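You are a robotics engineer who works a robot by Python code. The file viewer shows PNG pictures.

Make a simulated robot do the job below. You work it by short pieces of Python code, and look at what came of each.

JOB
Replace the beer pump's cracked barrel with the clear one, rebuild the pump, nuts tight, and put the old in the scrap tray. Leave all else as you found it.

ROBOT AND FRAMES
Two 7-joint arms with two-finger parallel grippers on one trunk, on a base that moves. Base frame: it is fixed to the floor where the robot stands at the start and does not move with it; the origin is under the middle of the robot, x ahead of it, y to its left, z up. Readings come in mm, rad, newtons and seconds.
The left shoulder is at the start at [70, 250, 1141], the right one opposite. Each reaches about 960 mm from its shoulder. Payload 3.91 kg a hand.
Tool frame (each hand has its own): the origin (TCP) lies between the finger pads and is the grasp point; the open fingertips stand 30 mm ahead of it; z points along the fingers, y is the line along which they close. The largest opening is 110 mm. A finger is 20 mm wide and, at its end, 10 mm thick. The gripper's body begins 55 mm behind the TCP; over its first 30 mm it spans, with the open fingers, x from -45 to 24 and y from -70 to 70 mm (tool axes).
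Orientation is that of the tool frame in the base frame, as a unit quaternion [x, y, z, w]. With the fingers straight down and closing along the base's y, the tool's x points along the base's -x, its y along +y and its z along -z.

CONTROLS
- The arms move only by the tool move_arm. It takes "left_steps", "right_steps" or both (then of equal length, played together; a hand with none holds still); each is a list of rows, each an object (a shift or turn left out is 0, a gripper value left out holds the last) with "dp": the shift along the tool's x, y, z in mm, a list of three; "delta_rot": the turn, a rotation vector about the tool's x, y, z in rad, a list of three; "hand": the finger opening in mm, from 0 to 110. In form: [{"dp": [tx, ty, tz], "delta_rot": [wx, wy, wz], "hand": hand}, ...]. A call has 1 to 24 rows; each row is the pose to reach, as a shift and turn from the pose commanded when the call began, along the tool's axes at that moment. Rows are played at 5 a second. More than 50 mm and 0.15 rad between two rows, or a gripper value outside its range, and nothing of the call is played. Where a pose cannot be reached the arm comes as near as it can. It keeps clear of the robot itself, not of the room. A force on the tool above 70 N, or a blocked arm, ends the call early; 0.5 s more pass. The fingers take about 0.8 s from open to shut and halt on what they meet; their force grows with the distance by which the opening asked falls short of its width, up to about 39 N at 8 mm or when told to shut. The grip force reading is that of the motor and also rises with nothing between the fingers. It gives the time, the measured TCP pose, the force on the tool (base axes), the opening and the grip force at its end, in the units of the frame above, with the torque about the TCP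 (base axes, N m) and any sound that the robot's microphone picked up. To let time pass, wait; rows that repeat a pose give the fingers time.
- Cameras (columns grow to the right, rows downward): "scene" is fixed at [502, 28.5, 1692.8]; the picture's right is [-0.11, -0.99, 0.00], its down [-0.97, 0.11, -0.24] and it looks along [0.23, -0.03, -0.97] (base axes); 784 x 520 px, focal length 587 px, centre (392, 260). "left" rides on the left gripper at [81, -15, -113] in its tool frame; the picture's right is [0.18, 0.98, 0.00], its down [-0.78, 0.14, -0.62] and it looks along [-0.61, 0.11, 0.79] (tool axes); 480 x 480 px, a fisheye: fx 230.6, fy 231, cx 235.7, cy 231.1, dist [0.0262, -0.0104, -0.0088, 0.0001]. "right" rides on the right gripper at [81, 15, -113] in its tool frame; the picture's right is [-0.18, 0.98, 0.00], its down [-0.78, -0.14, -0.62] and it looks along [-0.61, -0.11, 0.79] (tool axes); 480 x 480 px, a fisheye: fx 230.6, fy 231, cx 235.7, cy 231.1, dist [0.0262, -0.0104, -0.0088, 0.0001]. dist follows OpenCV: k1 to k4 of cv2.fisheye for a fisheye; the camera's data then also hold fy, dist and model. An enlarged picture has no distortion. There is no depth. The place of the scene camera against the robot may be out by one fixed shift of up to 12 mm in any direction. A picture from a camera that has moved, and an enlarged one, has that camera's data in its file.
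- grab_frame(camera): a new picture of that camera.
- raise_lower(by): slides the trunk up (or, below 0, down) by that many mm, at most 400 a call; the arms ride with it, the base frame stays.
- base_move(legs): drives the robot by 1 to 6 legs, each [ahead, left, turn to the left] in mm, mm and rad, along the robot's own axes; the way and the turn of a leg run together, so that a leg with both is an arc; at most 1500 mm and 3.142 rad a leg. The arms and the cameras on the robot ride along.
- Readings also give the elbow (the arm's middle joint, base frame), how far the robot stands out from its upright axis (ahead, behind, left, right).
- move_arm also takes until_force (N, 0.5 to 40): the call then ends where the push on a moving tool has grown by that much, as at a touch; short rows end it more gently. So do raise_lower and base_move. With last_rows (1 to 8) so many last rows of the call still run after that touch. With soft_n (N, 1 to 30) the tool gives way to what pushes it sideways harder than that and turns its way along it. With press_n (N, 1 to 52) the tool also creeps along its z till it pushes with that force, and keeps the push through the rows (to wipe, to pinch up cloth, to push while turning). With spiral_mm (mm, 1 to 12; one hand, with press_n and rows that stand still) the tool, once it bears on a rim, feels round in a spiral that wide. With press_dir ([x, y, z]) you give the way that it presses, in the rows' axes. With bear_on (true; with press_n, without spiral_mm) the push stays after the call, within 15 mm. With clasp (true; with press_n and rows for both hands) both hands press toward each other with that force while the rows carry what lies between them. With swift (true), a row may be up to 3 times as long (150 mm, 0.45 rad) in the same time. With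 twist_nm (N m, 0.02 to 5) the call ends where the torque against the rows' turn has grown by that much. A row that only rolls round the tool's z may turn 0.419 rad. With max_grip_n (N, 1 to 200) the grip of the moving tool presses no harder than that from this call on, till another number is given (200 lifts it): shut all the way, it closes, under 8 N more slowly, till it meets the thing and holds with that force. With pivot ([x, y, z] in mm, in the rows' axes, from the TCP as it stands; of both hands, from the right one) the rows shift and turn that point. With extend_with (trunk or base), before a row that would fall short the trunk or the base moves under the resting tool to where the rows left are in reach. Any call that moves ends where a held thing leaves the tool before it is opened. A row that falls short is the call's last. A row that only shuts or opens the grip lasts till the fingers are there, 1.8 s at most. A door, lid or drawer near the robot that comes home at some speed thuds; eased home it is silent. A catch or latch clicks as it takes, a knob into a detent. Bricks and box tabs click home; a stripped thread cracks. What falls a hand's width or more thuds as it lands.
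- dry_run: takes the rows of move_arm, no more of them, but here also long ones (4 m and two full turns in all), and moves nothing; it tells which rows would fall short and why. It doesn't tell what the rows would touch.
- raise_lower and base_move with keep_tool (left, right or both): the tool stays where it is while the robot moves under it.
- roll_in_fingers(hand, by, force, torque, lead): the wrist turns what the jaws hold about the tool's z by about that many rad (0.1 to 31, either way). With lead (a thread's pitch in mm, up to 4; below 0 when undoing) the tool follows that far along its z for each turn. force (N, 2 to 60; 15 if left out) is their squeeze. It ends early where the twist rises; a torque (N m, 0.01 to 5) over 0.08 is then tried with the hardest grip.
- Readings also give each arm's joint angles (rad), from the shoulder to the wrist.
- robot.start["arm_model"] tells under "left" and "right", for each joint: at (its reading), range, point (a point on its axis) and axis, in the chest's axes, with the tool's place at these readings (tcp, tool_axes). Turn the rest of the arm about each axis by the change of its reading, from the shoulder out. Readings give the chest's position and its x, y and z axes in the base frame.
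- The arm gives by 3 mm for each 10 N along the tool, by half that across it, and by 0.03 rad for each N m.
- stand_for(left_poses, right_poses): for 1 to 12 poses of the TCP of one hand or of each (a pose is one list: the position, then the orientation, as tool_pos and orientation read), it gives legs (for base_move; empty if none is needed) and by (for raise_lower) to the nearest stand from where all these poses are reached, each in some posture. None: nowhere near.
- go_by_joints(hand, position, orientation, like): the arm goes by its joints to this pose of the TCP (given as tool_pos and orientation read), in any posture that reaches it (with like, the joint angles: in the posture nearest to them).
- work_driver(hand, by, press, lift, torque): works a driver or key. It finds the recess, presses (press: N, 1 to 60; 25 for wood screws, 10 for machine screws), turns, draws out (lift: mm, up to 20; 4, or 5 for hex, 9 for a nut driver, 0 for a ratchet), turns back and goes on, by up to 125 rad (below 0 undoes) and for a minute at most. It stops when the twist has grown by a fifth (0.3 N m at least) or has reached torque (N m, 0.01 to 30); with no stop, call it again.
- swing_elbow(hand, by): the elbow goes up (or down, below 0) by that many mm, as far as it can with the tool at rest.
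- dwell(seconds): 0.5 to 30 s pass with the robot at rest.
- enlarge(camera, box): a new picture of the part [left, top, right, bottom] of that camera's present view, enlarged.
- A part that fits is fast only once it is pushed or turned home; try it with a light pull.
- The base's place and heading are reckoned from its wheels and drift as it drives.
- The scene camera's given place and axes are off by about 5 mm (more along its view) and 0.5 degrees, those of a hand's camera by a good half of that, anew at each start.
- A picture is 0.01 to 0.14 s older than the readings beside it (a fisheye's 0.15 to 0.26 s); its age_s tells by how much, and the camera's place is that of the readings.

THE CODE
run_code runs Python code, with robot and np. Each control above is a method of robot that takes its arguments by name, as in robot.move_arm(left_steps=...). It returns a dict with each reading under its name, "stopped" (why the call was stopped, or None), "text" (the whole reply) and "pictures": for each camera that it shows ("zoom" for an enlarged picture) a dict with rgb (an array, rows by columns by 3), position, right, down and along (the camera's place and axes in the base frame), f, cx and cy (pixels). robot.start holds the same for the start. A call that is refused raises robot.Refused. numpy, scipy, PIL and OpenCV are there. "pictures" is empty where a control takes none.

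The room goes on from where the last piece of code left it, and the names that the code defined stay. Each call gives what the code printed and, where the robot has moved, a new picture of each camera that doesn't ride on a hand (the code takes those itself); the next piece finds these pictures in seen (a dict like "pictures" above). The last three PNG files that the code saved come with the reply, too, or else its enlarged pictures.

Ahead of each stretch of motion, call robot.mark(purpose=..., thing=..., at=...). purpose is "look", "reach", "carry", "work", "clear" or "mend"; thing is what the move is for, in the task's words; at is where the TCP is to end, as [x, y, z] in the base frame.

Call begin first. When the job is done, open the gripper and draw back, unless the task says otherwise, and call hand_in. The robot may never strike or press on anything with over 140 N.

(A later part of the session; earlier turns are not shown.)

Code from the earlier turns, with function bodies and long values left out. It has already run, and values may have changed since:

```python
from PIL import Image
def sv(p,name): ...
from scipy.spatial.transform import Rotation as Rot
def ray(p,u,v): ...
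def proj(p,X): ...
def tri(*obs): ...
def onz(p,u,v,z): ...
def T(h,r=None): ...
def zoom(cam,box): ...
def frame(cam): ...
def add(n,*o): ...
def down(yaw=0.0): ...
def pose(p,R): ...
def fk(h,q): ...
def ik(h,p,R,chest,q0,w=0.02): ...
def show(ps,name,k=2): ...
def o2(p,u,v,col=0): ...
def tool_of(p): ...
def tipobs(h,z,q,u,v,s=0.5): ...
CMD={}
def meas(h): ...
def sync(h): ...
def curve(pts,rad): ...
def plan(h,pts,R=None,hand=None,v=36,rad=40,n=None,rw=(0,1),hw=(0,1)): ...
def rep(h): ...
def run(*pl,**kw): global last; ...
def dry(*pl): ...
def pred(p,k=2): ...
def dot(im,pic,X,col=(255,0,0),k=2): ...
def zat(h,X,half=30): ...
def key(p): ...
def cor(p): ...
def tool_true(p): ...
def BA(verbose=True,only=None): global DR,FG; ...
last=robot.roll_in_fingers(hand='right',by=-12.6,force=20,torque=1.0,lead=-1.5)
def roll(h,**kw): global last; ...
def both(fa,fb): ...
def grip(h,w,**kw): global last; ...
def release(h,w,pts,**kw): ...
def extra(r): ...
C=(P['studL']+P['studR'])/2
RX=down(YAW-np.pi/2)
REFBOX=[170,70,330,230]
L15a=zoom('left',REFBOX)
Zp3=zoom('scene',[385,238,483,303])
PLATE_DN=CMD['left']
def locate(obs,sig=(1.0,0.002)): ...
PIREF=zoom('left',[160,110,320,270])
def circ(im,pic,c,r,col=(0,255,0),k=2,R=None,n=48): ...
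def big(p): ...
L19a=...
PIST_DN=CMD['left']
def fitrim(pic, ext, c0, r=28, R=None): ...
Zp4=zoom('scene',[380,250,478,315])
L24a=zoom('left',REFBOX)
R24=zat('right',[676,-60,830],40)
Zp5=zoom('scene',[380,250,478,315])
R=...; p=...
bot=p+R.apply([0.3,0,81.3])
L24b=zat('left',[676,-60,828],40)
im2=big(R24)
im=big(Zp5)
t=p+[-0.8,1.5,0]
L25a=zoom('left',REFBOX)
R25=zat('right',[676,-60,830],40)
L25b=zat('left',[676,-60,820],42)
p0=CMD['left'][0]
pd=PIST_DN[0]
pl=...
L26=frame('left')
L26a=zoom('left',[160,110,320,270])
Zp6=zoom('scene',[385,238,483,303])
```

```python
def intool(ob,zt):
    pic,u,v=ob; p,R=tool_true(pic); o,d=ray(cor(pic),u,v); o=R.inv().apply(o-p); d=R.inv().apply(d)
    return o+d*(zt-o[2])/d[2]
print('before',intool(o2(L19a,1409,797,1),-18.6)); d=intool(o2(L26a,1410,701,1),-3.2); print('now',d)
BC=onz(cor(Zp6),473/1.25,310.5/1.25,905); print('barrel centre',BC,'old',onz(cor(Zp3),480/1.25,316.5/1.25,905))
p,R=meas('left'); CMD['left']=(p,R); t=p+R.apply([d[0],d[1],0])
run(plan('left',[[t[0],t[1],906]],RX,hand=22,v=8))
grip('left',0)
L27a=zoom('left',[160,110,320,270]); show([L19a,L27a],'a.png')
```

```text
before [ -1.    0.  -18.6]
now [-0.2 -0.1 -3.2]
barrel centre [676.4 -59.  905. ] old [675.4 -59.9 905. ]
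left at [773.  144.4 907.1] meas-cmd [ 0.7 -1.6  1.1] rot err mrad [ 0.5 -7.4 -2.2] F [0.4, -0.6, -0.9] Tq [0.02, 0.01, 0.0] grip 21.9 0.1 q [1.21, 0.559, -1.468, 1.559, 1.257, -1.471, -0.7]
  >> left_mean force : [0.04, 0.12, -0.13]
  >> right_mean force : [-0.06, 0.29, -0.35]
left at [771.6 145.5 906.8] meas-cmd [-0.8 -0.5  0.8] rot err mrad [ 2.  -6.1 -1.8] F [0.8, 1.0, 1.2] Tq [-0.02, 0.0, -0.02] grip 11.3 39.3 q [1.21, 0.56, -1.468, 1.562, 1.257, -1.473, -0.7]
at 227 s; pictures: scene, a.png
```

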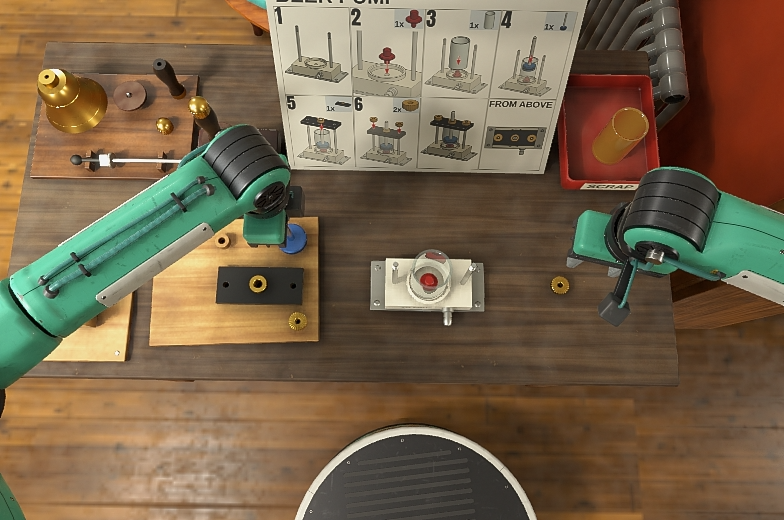

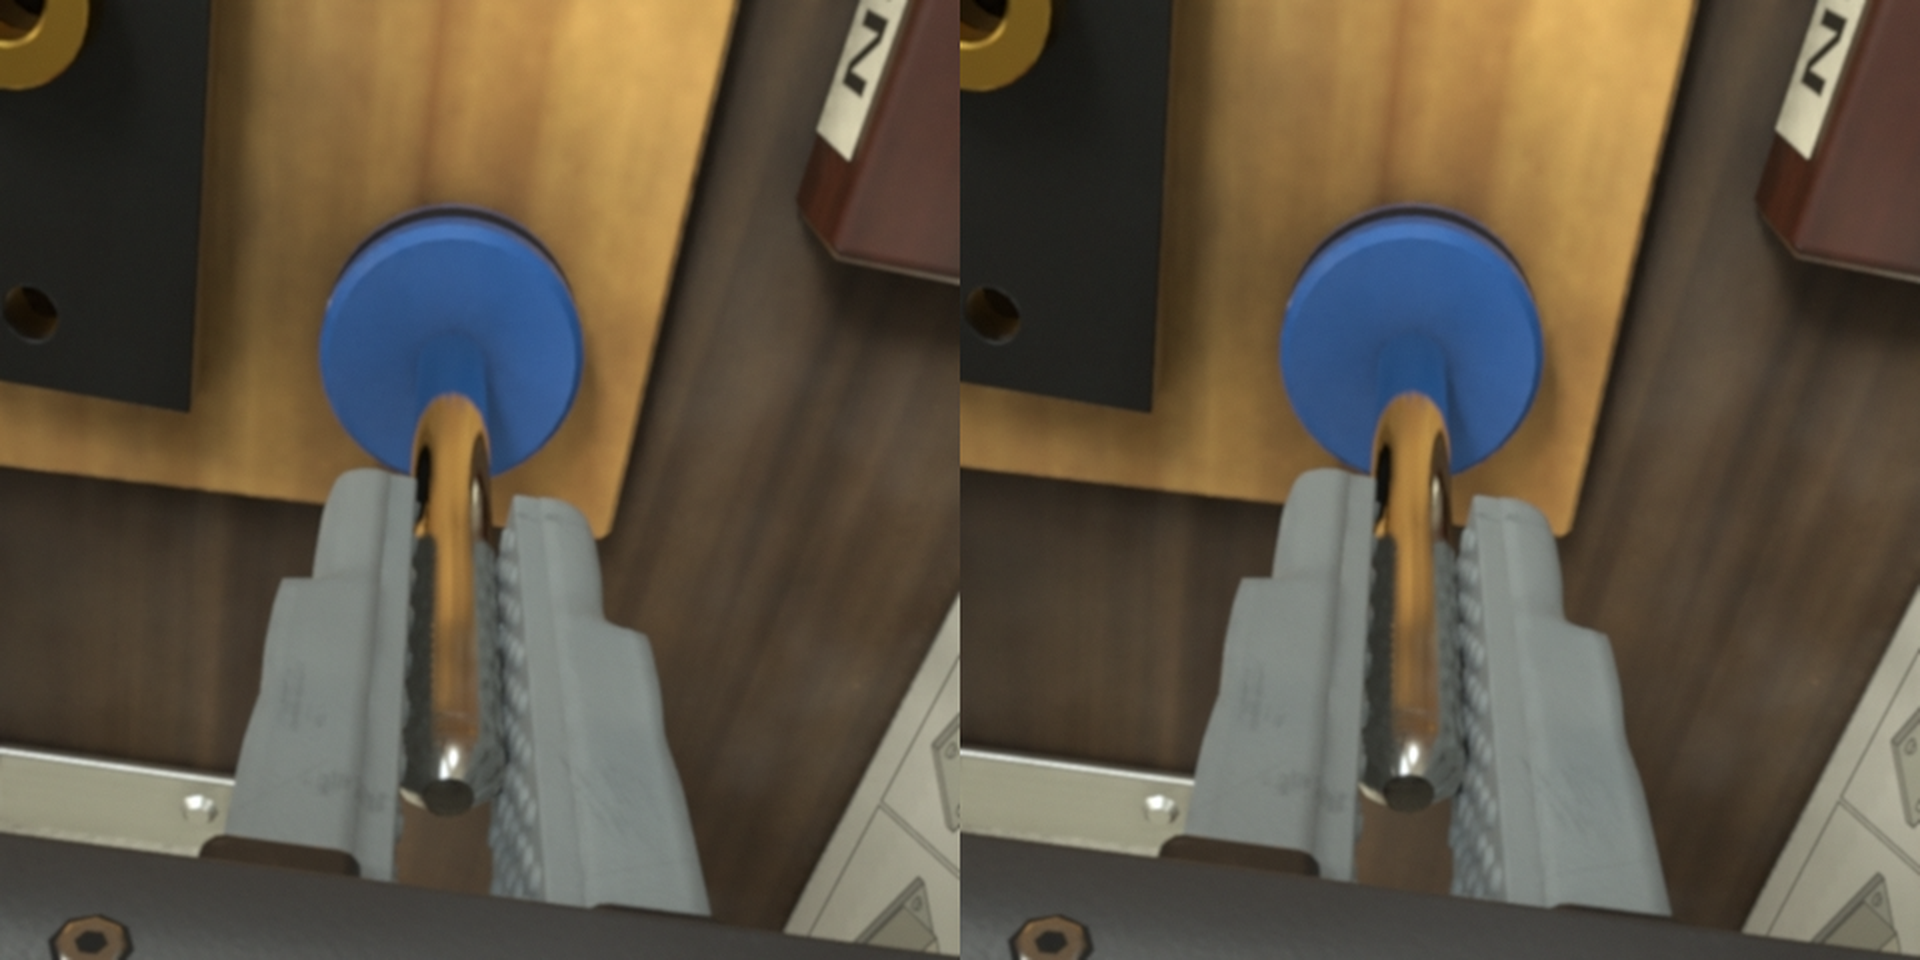

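```python
CMD['left']=(CMD['left'][0],Rot.from_rotvec([0.001,-0.005,-0.001])*RX); p0=CMD['left'][0]
robot.mark(purpose='carry',thing='piston into the clear barrel',at=[float(C[0]),float(C[1]),948.])
pl=plan('left',[[p0[0],p0[1],1075],[BC[0],BC[1]+0.7,1080],[BC[0],BC[1]+0.7,1031]],RX,rad=[90,30],v=40); print(len(pl['rows']),pl['ps'][-8:])
run(pl)
L28=frame('left'); L28a=zoom('left',[175,55,305,185]); R28=zat('right',[676,-60,905],40); show([L28a,R28],'a.png'); print(pred(L28a)); print(pred(R28))
Zp7=zoom('scene',[385,238,483,303]); show([Zp7],'b.png',1.5)
```

```text
15 [[ 737.2   71.2 1076.6]
 [ 721.    36.8 1077.7]
 [ 704.9    2.4 1078.5]
 [ 689.2  -31.  1079.3]
 [ 678.2  -54.4 1068.3]
 [ 676.4  -58.3 1047.9]
 [ 676.4  -58.3 1035.2]
 [ 676.4  -58.3 1031. ]]
left at [ 676.5  -58.2 1032. ] meas-cmd [0.2 0.2 1. ] rot err mrad [-5.4  1.8 -1.5] F [0.2, -0.1, -1.4] Tq [-0.01, 0.0, 0.02] grip 11.3 39.4 q [1.372, 0.195, -1.433, 1.681, 1.386, -1.682, -0.237]
{'studL': [513.0, 495.0], 'rod': [451.0, 909.0], 'plNL': [341.0, 334.0], 'plFL': [707.0, 414.0], 'bpNL': [352.0, 155.0], 'bpNR': [279.0, 897.0], 'scNL': [393.0, 224.0], 'scNR': [317.0, 874.0], 'plNLb': [347.0, 328.0], 'scFL': [632.0, 279.0], 'scFR': [494.0, 910.0], 'blkNL': [339.0, 292.0], 'blkNR': [281.0, 866.0]}
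{'studR': [376.0, 871.0], 'rod': [869.0, 778.0], 'plNR': [274.0, 761.0], 'plFL': [842.0, 772.0], 'bpNL': [503.0, 510.0], 'bpNR': [3.0, 751.0], 'scNL': [470.0, 564.0], 'scNR': [31.0, 768.0], 'bdNR': [952.0, 69.0], 'bdFR': [630.0, 843.0], 'plNLb': [960.0, 452.0], 'scFL': [423.0, 742.0], 'scFR': [45.0, 896.0], 'blkNL': [507.0, 531.0], 'blkNR': [88.0, 727.0]}
at 231 s; pictures: scene, a.png, b.png
```

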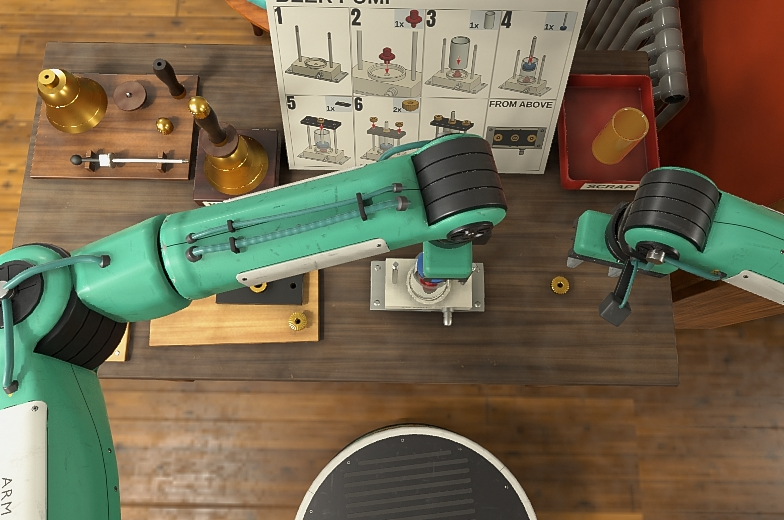

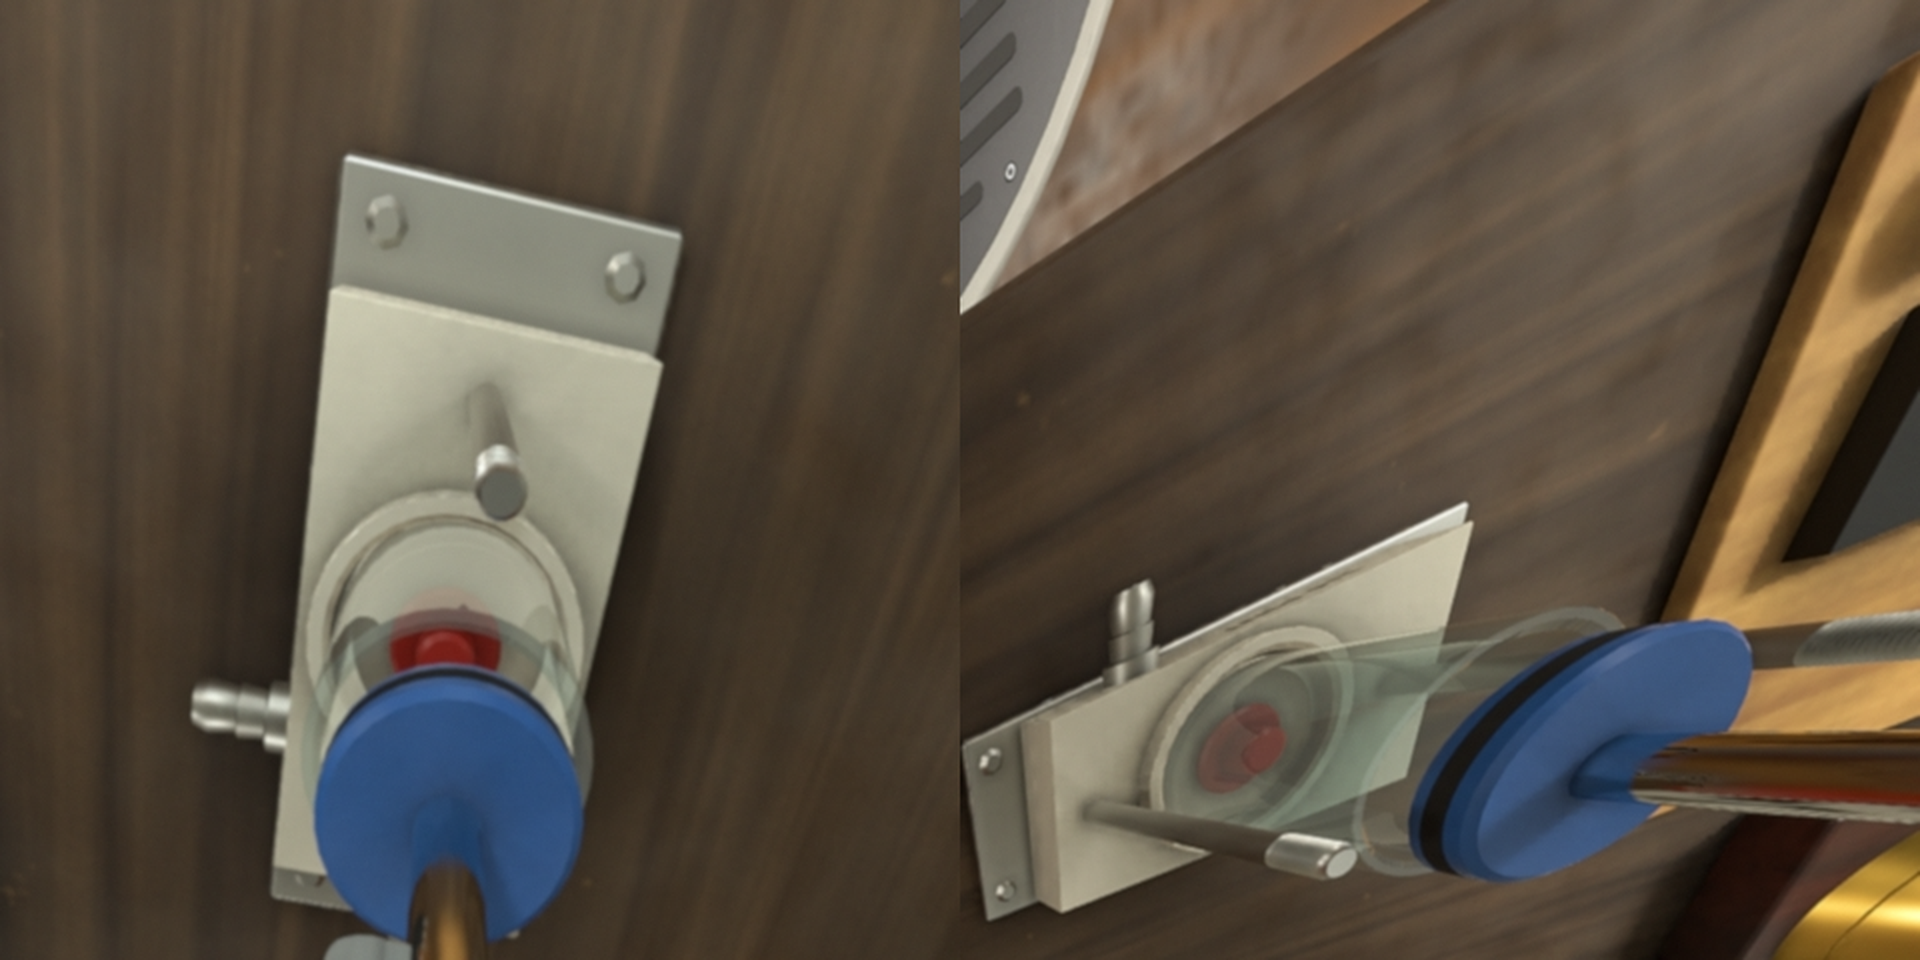

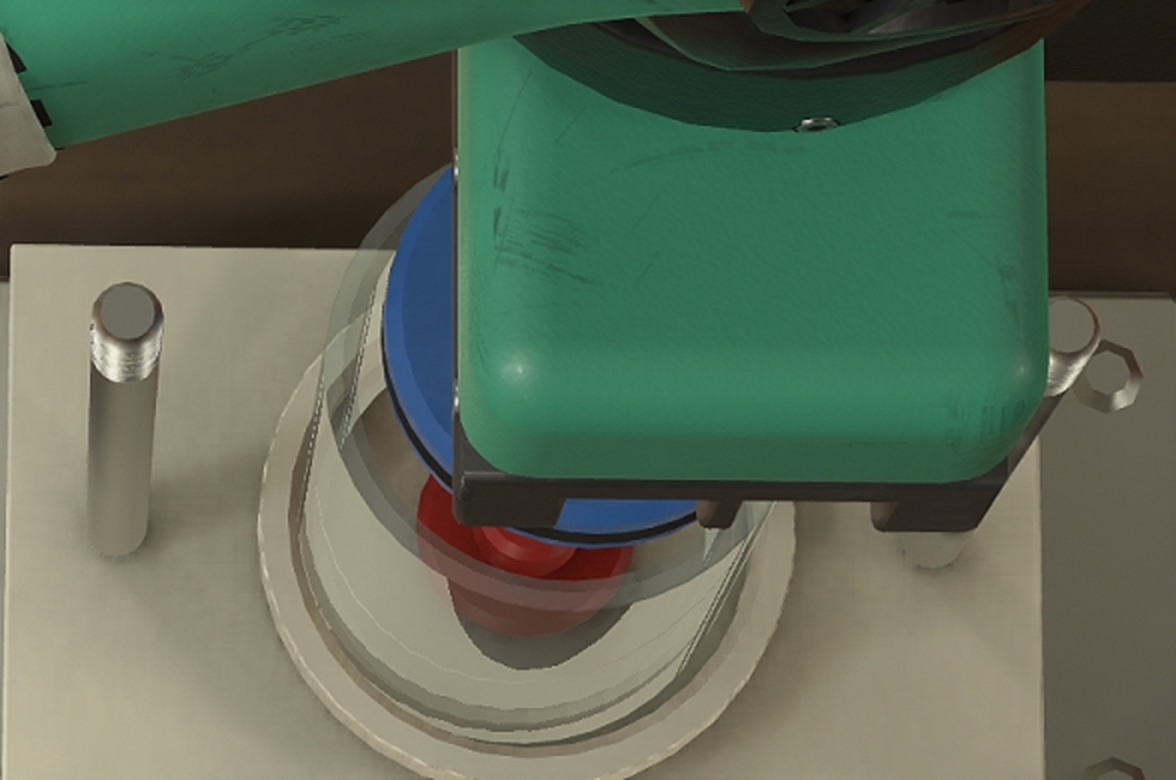

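```python
p,R=locate([('studL',o2(L28a,503,493)),('scNL',o2(L28a,385,223)),('scFL',o2(L28a,625,277)),('blkNL',o2(L28a,331,291)),('blkNR',o2(L28a,274,865))])
print(p,1000*(R*RX.inv()).as_rotvec())
locate([('studR',o2(R28,1342,861,1)),('bpNL',o2(R28,1467,501,1)),('blkNL',o2(R28,1473,521,1)),('blkNR',o2(R28,1052,720,1)),('scFR',o2(R28,1006,890,1))])
pc=p+R.apply([-0.6,0,113.5]); print('piston low edge',pc,'BC',BC)
ims=[]
for pic in (L28a,R28,Zp7):
    im=big(pic); circ(im,pic,pc,23.3); circ(im,pic,p+R.apply([-0.6,0,101]),23.3,(255,255,0)); circ(im,pic,BC,27.8,(255,0,0)); ims.append(im)
Image.fromarray(np.hstack([ims[0][480:,200:700],ims[1][480:,340:840]])).resize((2000,960),Image.LANCZOS).save('a.png'); Image.fromarray(ims[2]).save('b.png')
```

```text
locate [ 1.1 -0.2 -0. ] [-0.2 -1.6  0.2] res [0.1 0.2 0.3 0.2 0.3]
[ 677.   -59.  1032.7] [-6.2  0.2 -1.6]
locate [ 1.2 -0.8  0.1] [-0.7 -1.2 -0.8] res [0.5 0.2 0.2 0.6 0.7]
piston low edge [676.9 -60.3 919.2] BC [676.4 -59.  905. ]
at 231 s; pictures: a.png, b.png
```

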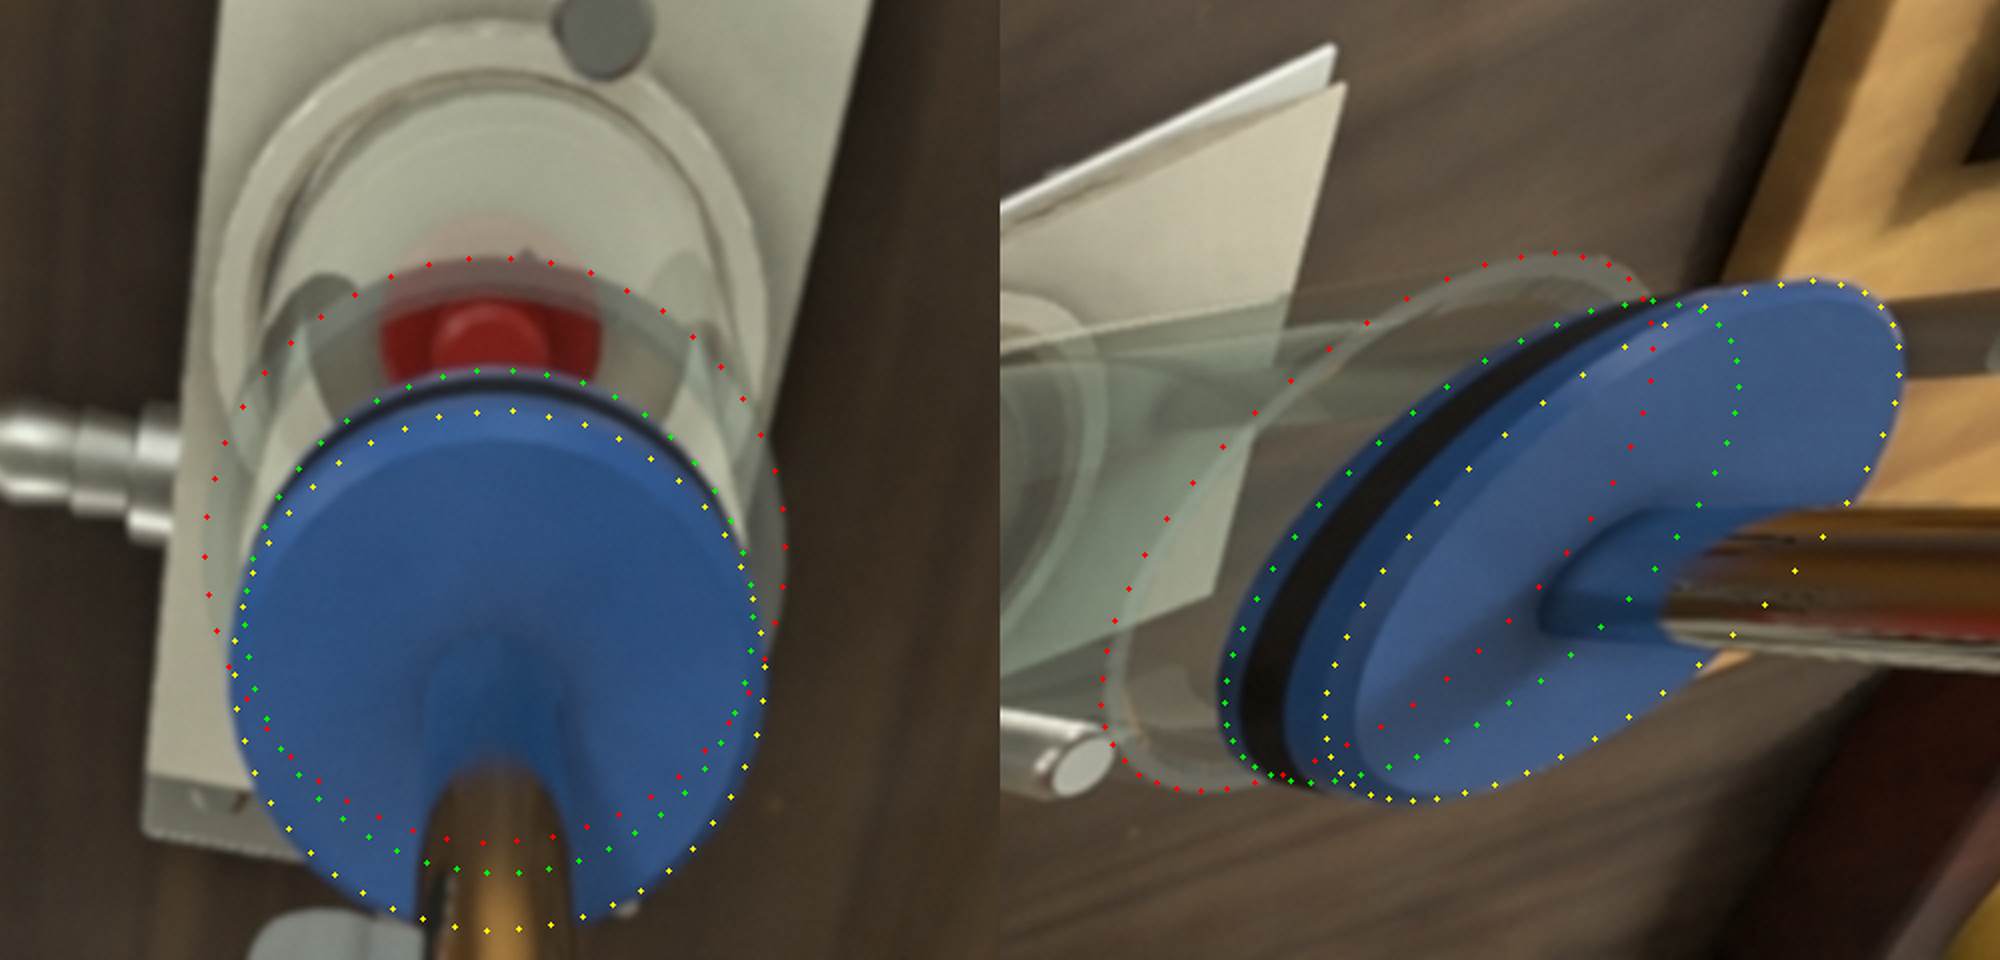

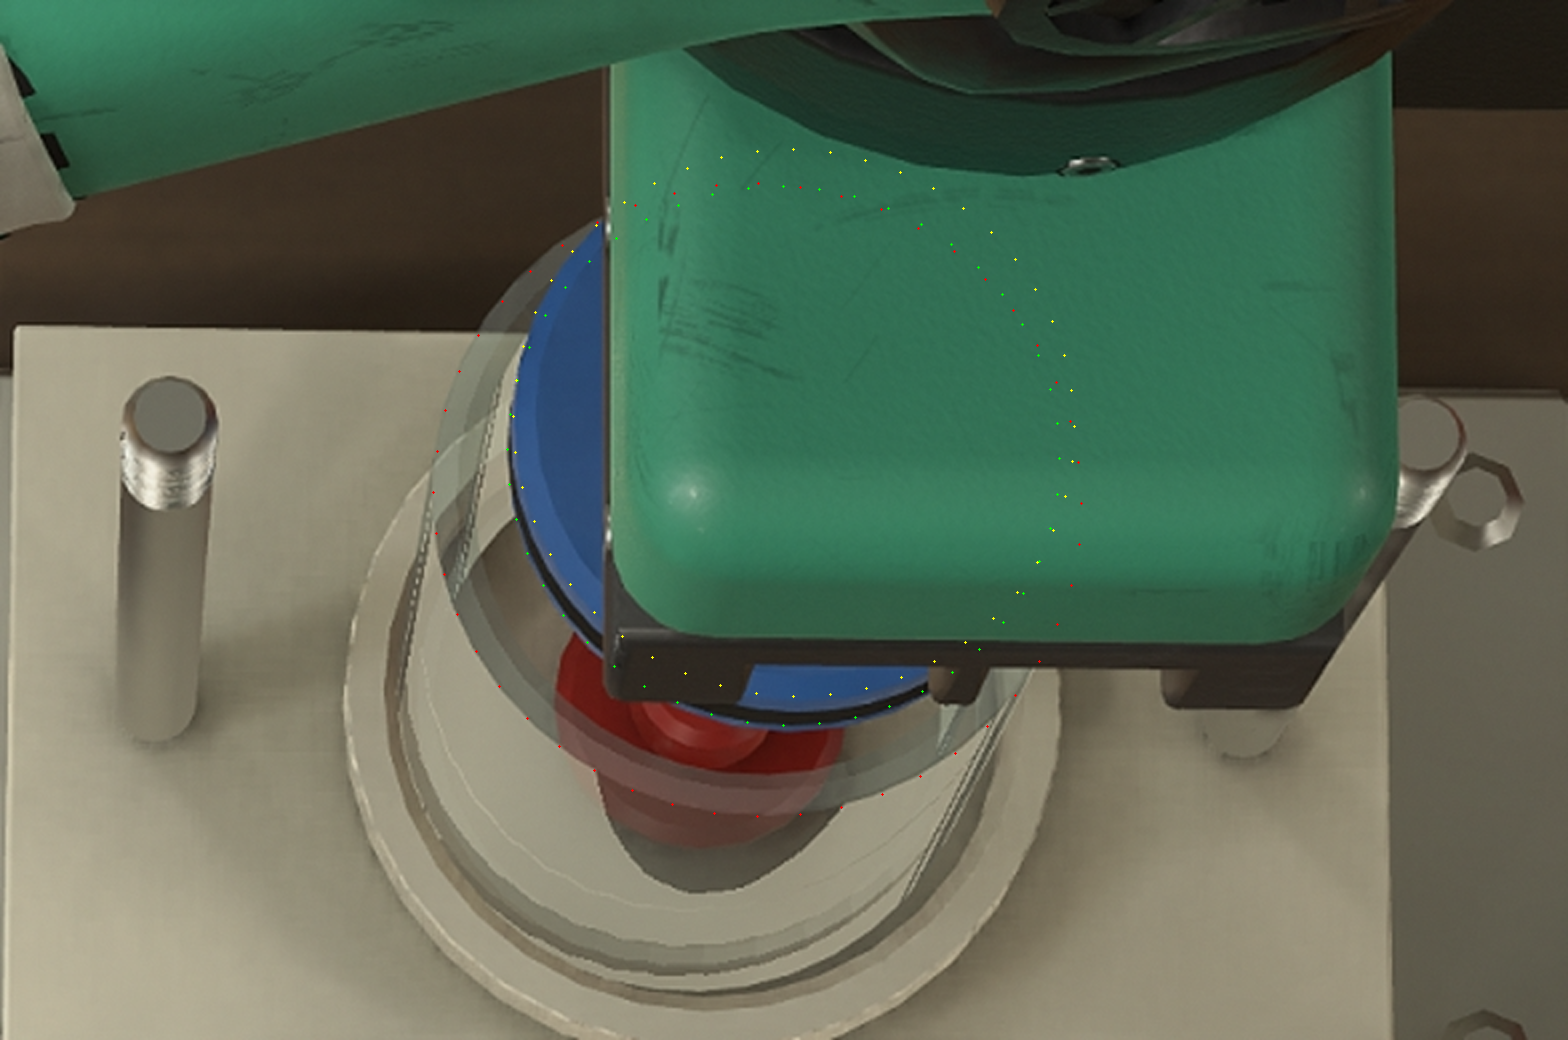

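```python
CMD['left']=(p,R)
run(plan('left',[[BC[0]-0.1,BC[1]+0.4,1024],[BC[0]-0.1,BC[1]+0.4,1000],[C[0],C[1]+0.6,960]],RX,v=5,rad=4),until_force=6)
if not last['stopped']:
    run(plan('left',[[C[0],C[1]+0.6,941]],v=2.6),until_force=4)
L29=frame('left'); L29a=zoom('left',[160,110,320,270]); show([PIREF,L29a],'a.png'); L29b=zoom('left',REFBOX)
R29=zat('right',[676,-60,905],40); show([L29b,R29],'b.png')
```

```text
left at [676.1 -58.8 960.4] meas-cmd [0.5 0.5 0.4] rot err mrad [4.5 1.9 7.5] F [-0.6, 0.3, -2.2] Tq [0.01, -0.01, 0.01] grip 11.3 38.2 q [1.278, 0.192, -1.504, 1.644, 1.283, -1.602, -0.253]
  STOPPED stopped in row 8 (left hand): the force on the tool changed by as much as was asked; the commanded pose now lies on the row's line, as far along as the tool got
left at [674.9 -59.  948.7] meas-cmd [0. 0. 0.] rot err mrad [0. 0. 0.] F [0.1, 0.0, 1.1] Tq [-0.03, -0.01, 0.0] grip 11.3 38.9 q [1.274, 0.192, -1.527, 1.637, 1.279, -1.58, -0.253]
at 237 s; pictures: scene, a.png, b.png
```

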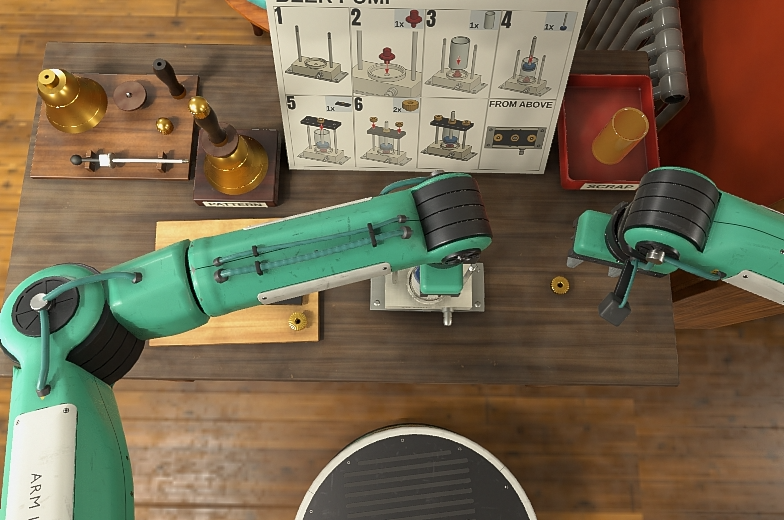

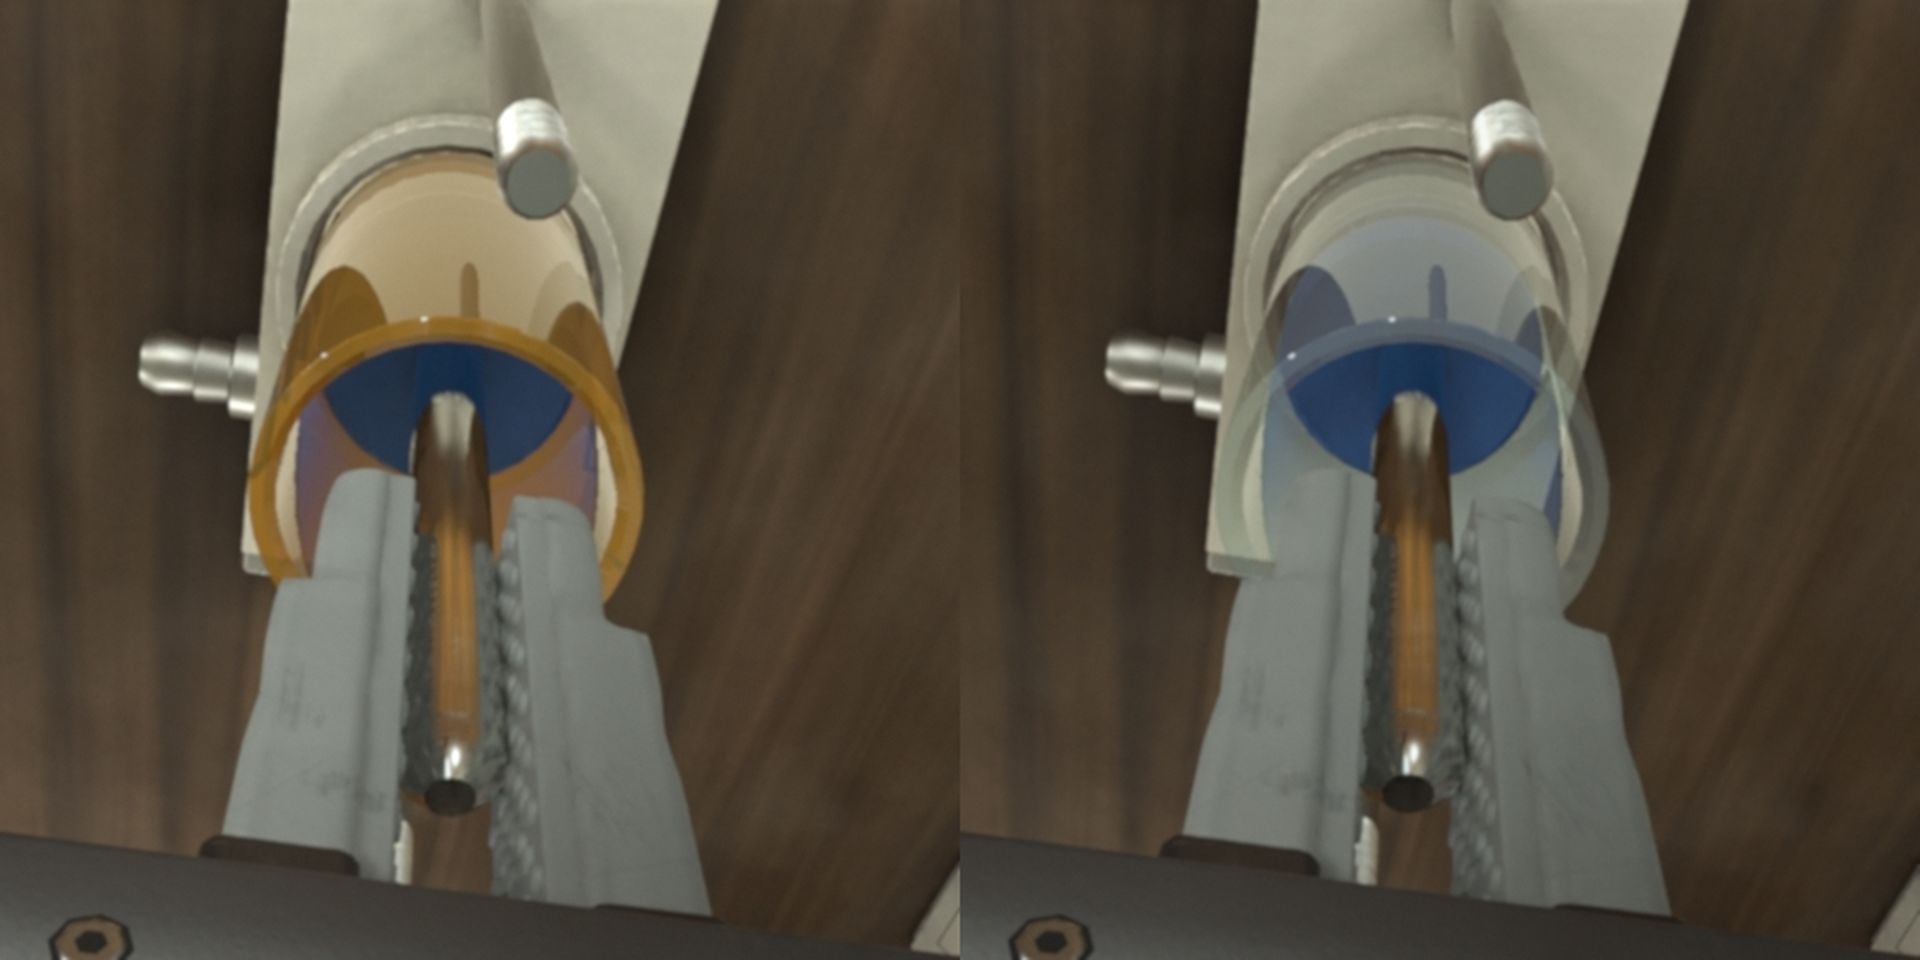

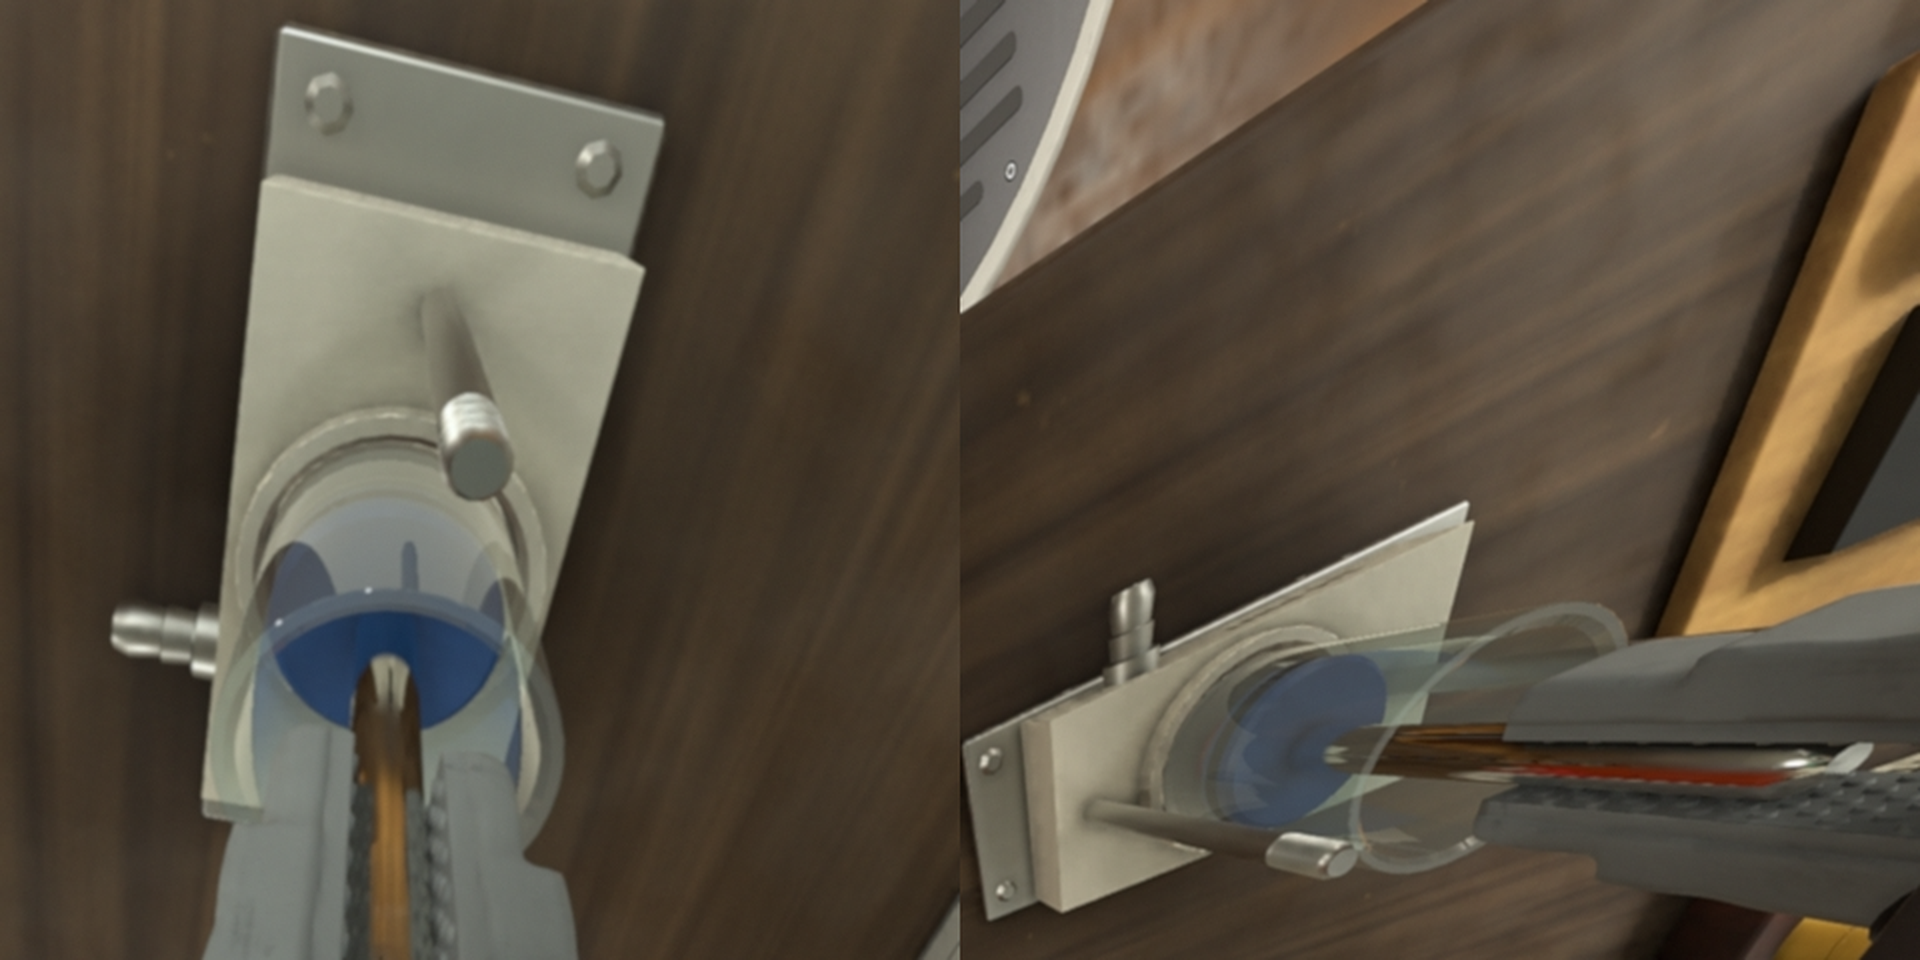

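```python
p,R=locate([('studL',o2(L29b,479,465)),('scNL',o2(L29b,328,103)),('scFL',o2(L29b,598,168)),('blkNL',o2(L29b,262,182))]); CMD['left']=(p,R)
p0=p; pd=PLATE_DN[0]
robot.mark(purpose='reach',thing='top plate of the beer pump',at=[float(pd[0]),float(pd[1]),822.])
pl=release('left',30,[[p0[0],p0[1],1025],[pd[0],pd[1],1000],[pd[0],pd[1],838]],R=RX,hand=76,hw=(0.2,0.7),rad=[35,110],rw=(0.2,0.8),v=40)
print(pl['ps'][:7])
run(pl)
L30=frame('left'); L30a=zoom('left',REFBOX); show([L15a,L30a],'a.png')
Zp8=zoom('scene',[385,238,483,303]); show([Zp3,Zp8],'b.png',1.25)
```

```text
locate [ 0.8 -0.4  0.2] [-0.  -0.7 -0.1] res [0.3 0.4 0.3 0.5]
[[ 675.2  -59.3  952.2]
 [ 675.2  -59.3  963.3]
 [ 675.2  -59.3  981.8]
 [ 675.5  -56.2 1007.3]
 [ 678.5  -28.9 1021.9]
 [ 682.7    8.4 1018.5]
 [ 686.8   45.8 1014.9]]
left at [705.7 201.4 837.7] meas-cmd [ 1.6  0.9 -0.3] rot err mrad [-0.7  0.9 -1.1] F [0.4, 0.8, 1.0] Tq [0.0, 0.03, 0.01] grip 76.4 0.0 q [1.091, 0.728, -1.527, 1.721, 1.169, -1.351, -0.668]
at 242 s; pictures: scene, a.png, b.png
```

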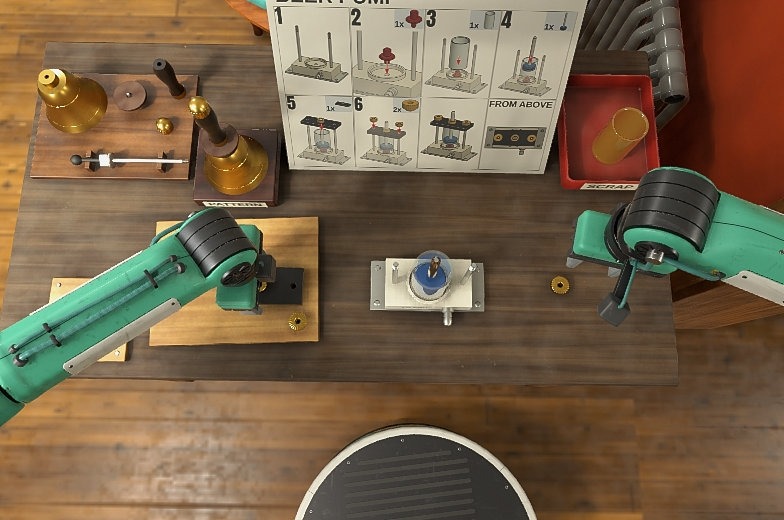

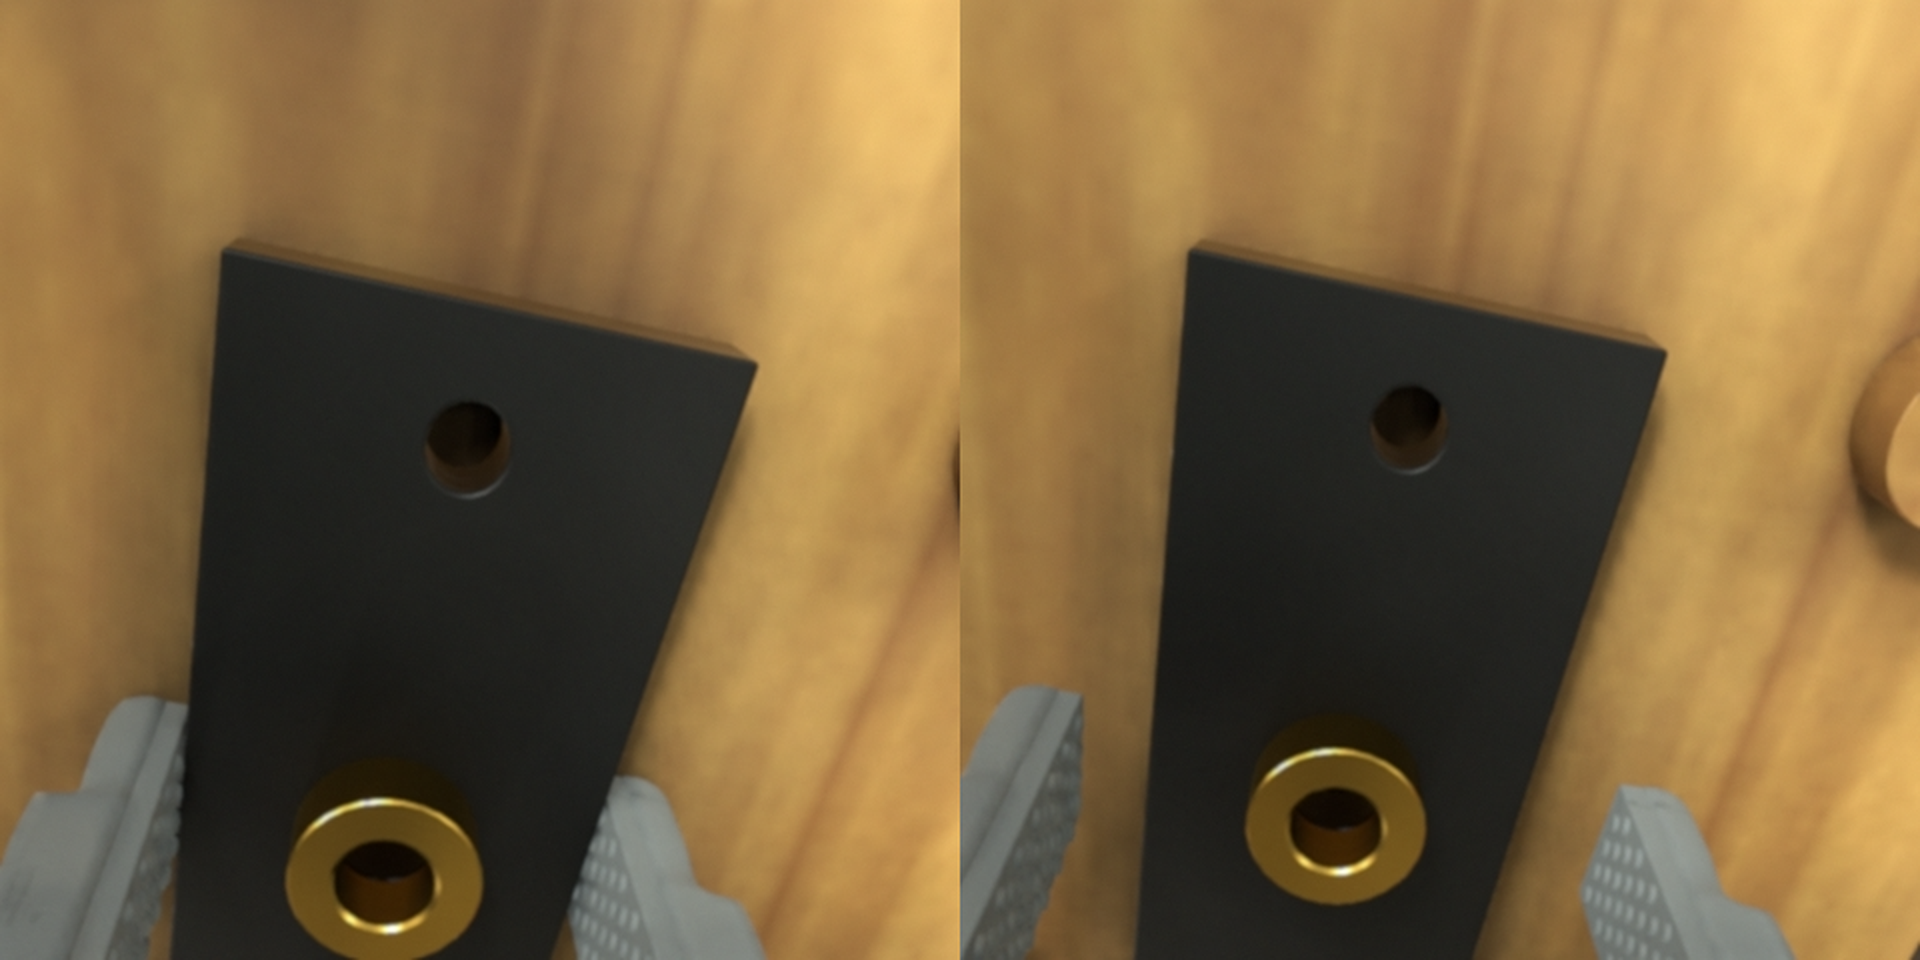

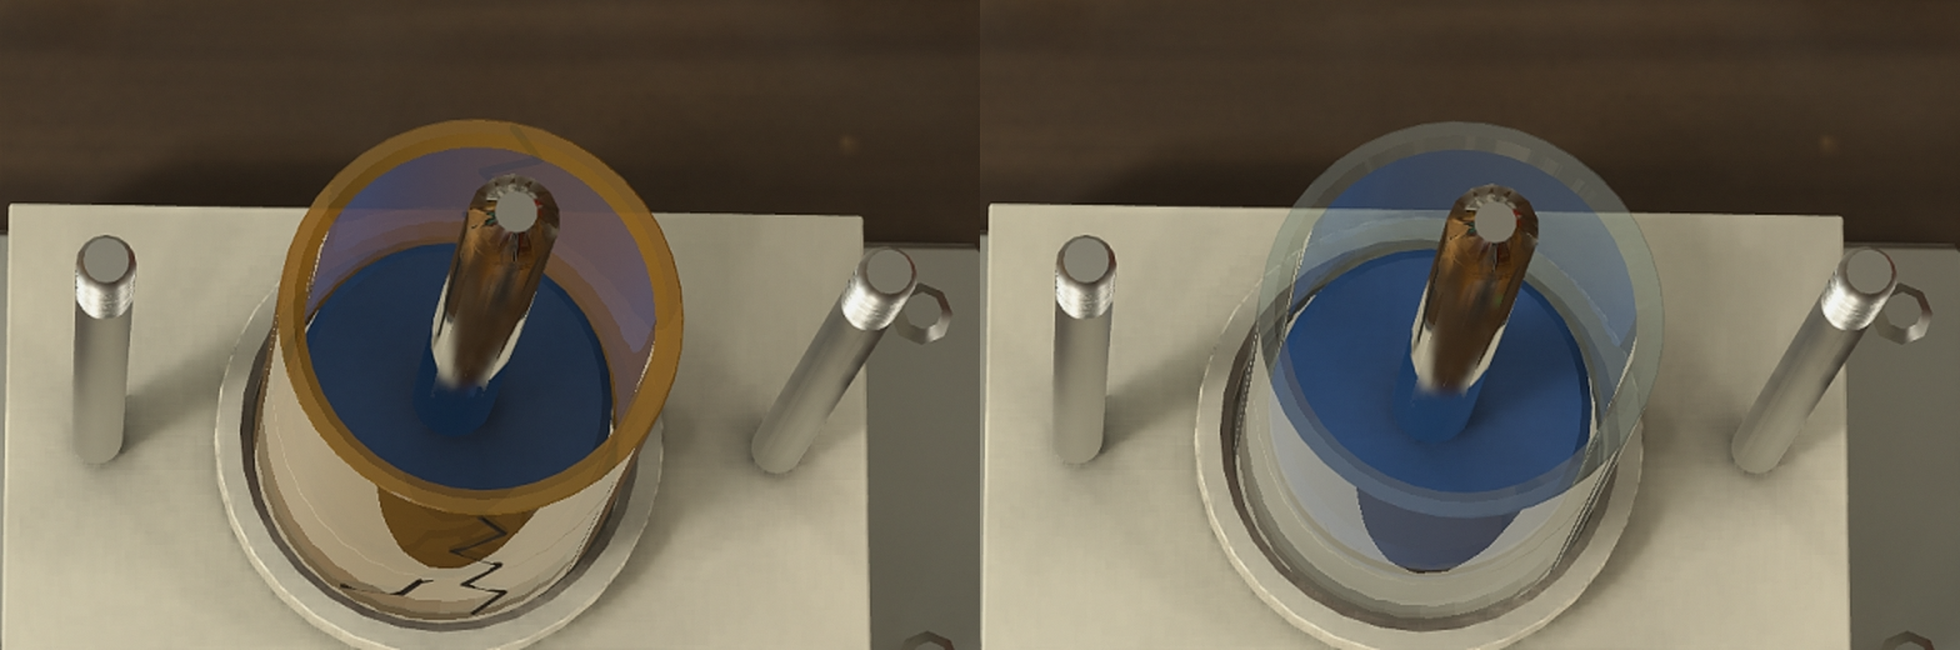

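```python
def plate_in_tool(pic,a,b,W=57.3):
    from scipy.optimize import brentq
    f=lambda z:np.linalg.norm(intool(o2(pic,*a),z)-intool(o2(pic,*b),z))-W
    z=brentq(f,0,80); A=intool(o2(pic,*a),z);B=intool(o2(pic,*b),z); return (A+B)/2,np.arctan2(-(B-A)[0],(B-A)[1])
m0,a0=plate_in_tool(L15a,(221,252),(758,365)); m1,a1=plate_in_tool(L30a,(228,252),(707,353)); print(m0,a0,m1,a1)
c0=intool(o2(L15a,384,882),m0[2]-11); c1=intool(o2(L30a,1336,826,1),m1[2]-11); print(c0,c1)
p,R=meas('left'); CMD['left']=(p,RX); t=p+R.apply([c1[0]-c0[0],c1[1]-c0[1],0]); print(t)
run(plan('left',[[t[0],t[1],822.3]],RX,hand=66,v=8))
grip('left',0)
L31a=zoom('left',REFBOX); show([L15a,L31a],'a.png')
```

```text
[65.1 -0.1 18.8] -0.0019621284651355833 [63.5 -1.3 35.4] -0.001724318132649254
[ 0.1 -0.3  7.8] [-1.4 -1.3 24.4]
[704.5 200.  837.7]
left at [703.4 198.9 823.3] meas-cmd [-1.1 -1.1  1. ] rot err mrad [-2.5  2.3 -1.8] F [0.4, -0.6, -0.1] Tq [0.0, 0.04, 0.04] grip 66.0 0.1 q [1.07, 0.717, -1.536, 1.702, 1.15, -1.332, -0.67]
  >> left_mean force : [0.18, -0.01, 0.46]
  >> right_mean force : [0.12, -0.18, -0.13]
left at [704.  199.6 823. ] meas-cmd [-0.5 -0.5  0.7] rot err mrad [-3.8 -2.5 -1.2] F [0.0, -0.1, -0.3] Tq [0.03, -0.03, 0.01] grip 57.7 38.8 q [1.068, 0.719, -1.534, 1.705, 1.145, -1.33, -0.667]
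at 244 s; pictures: scene, a.png
```

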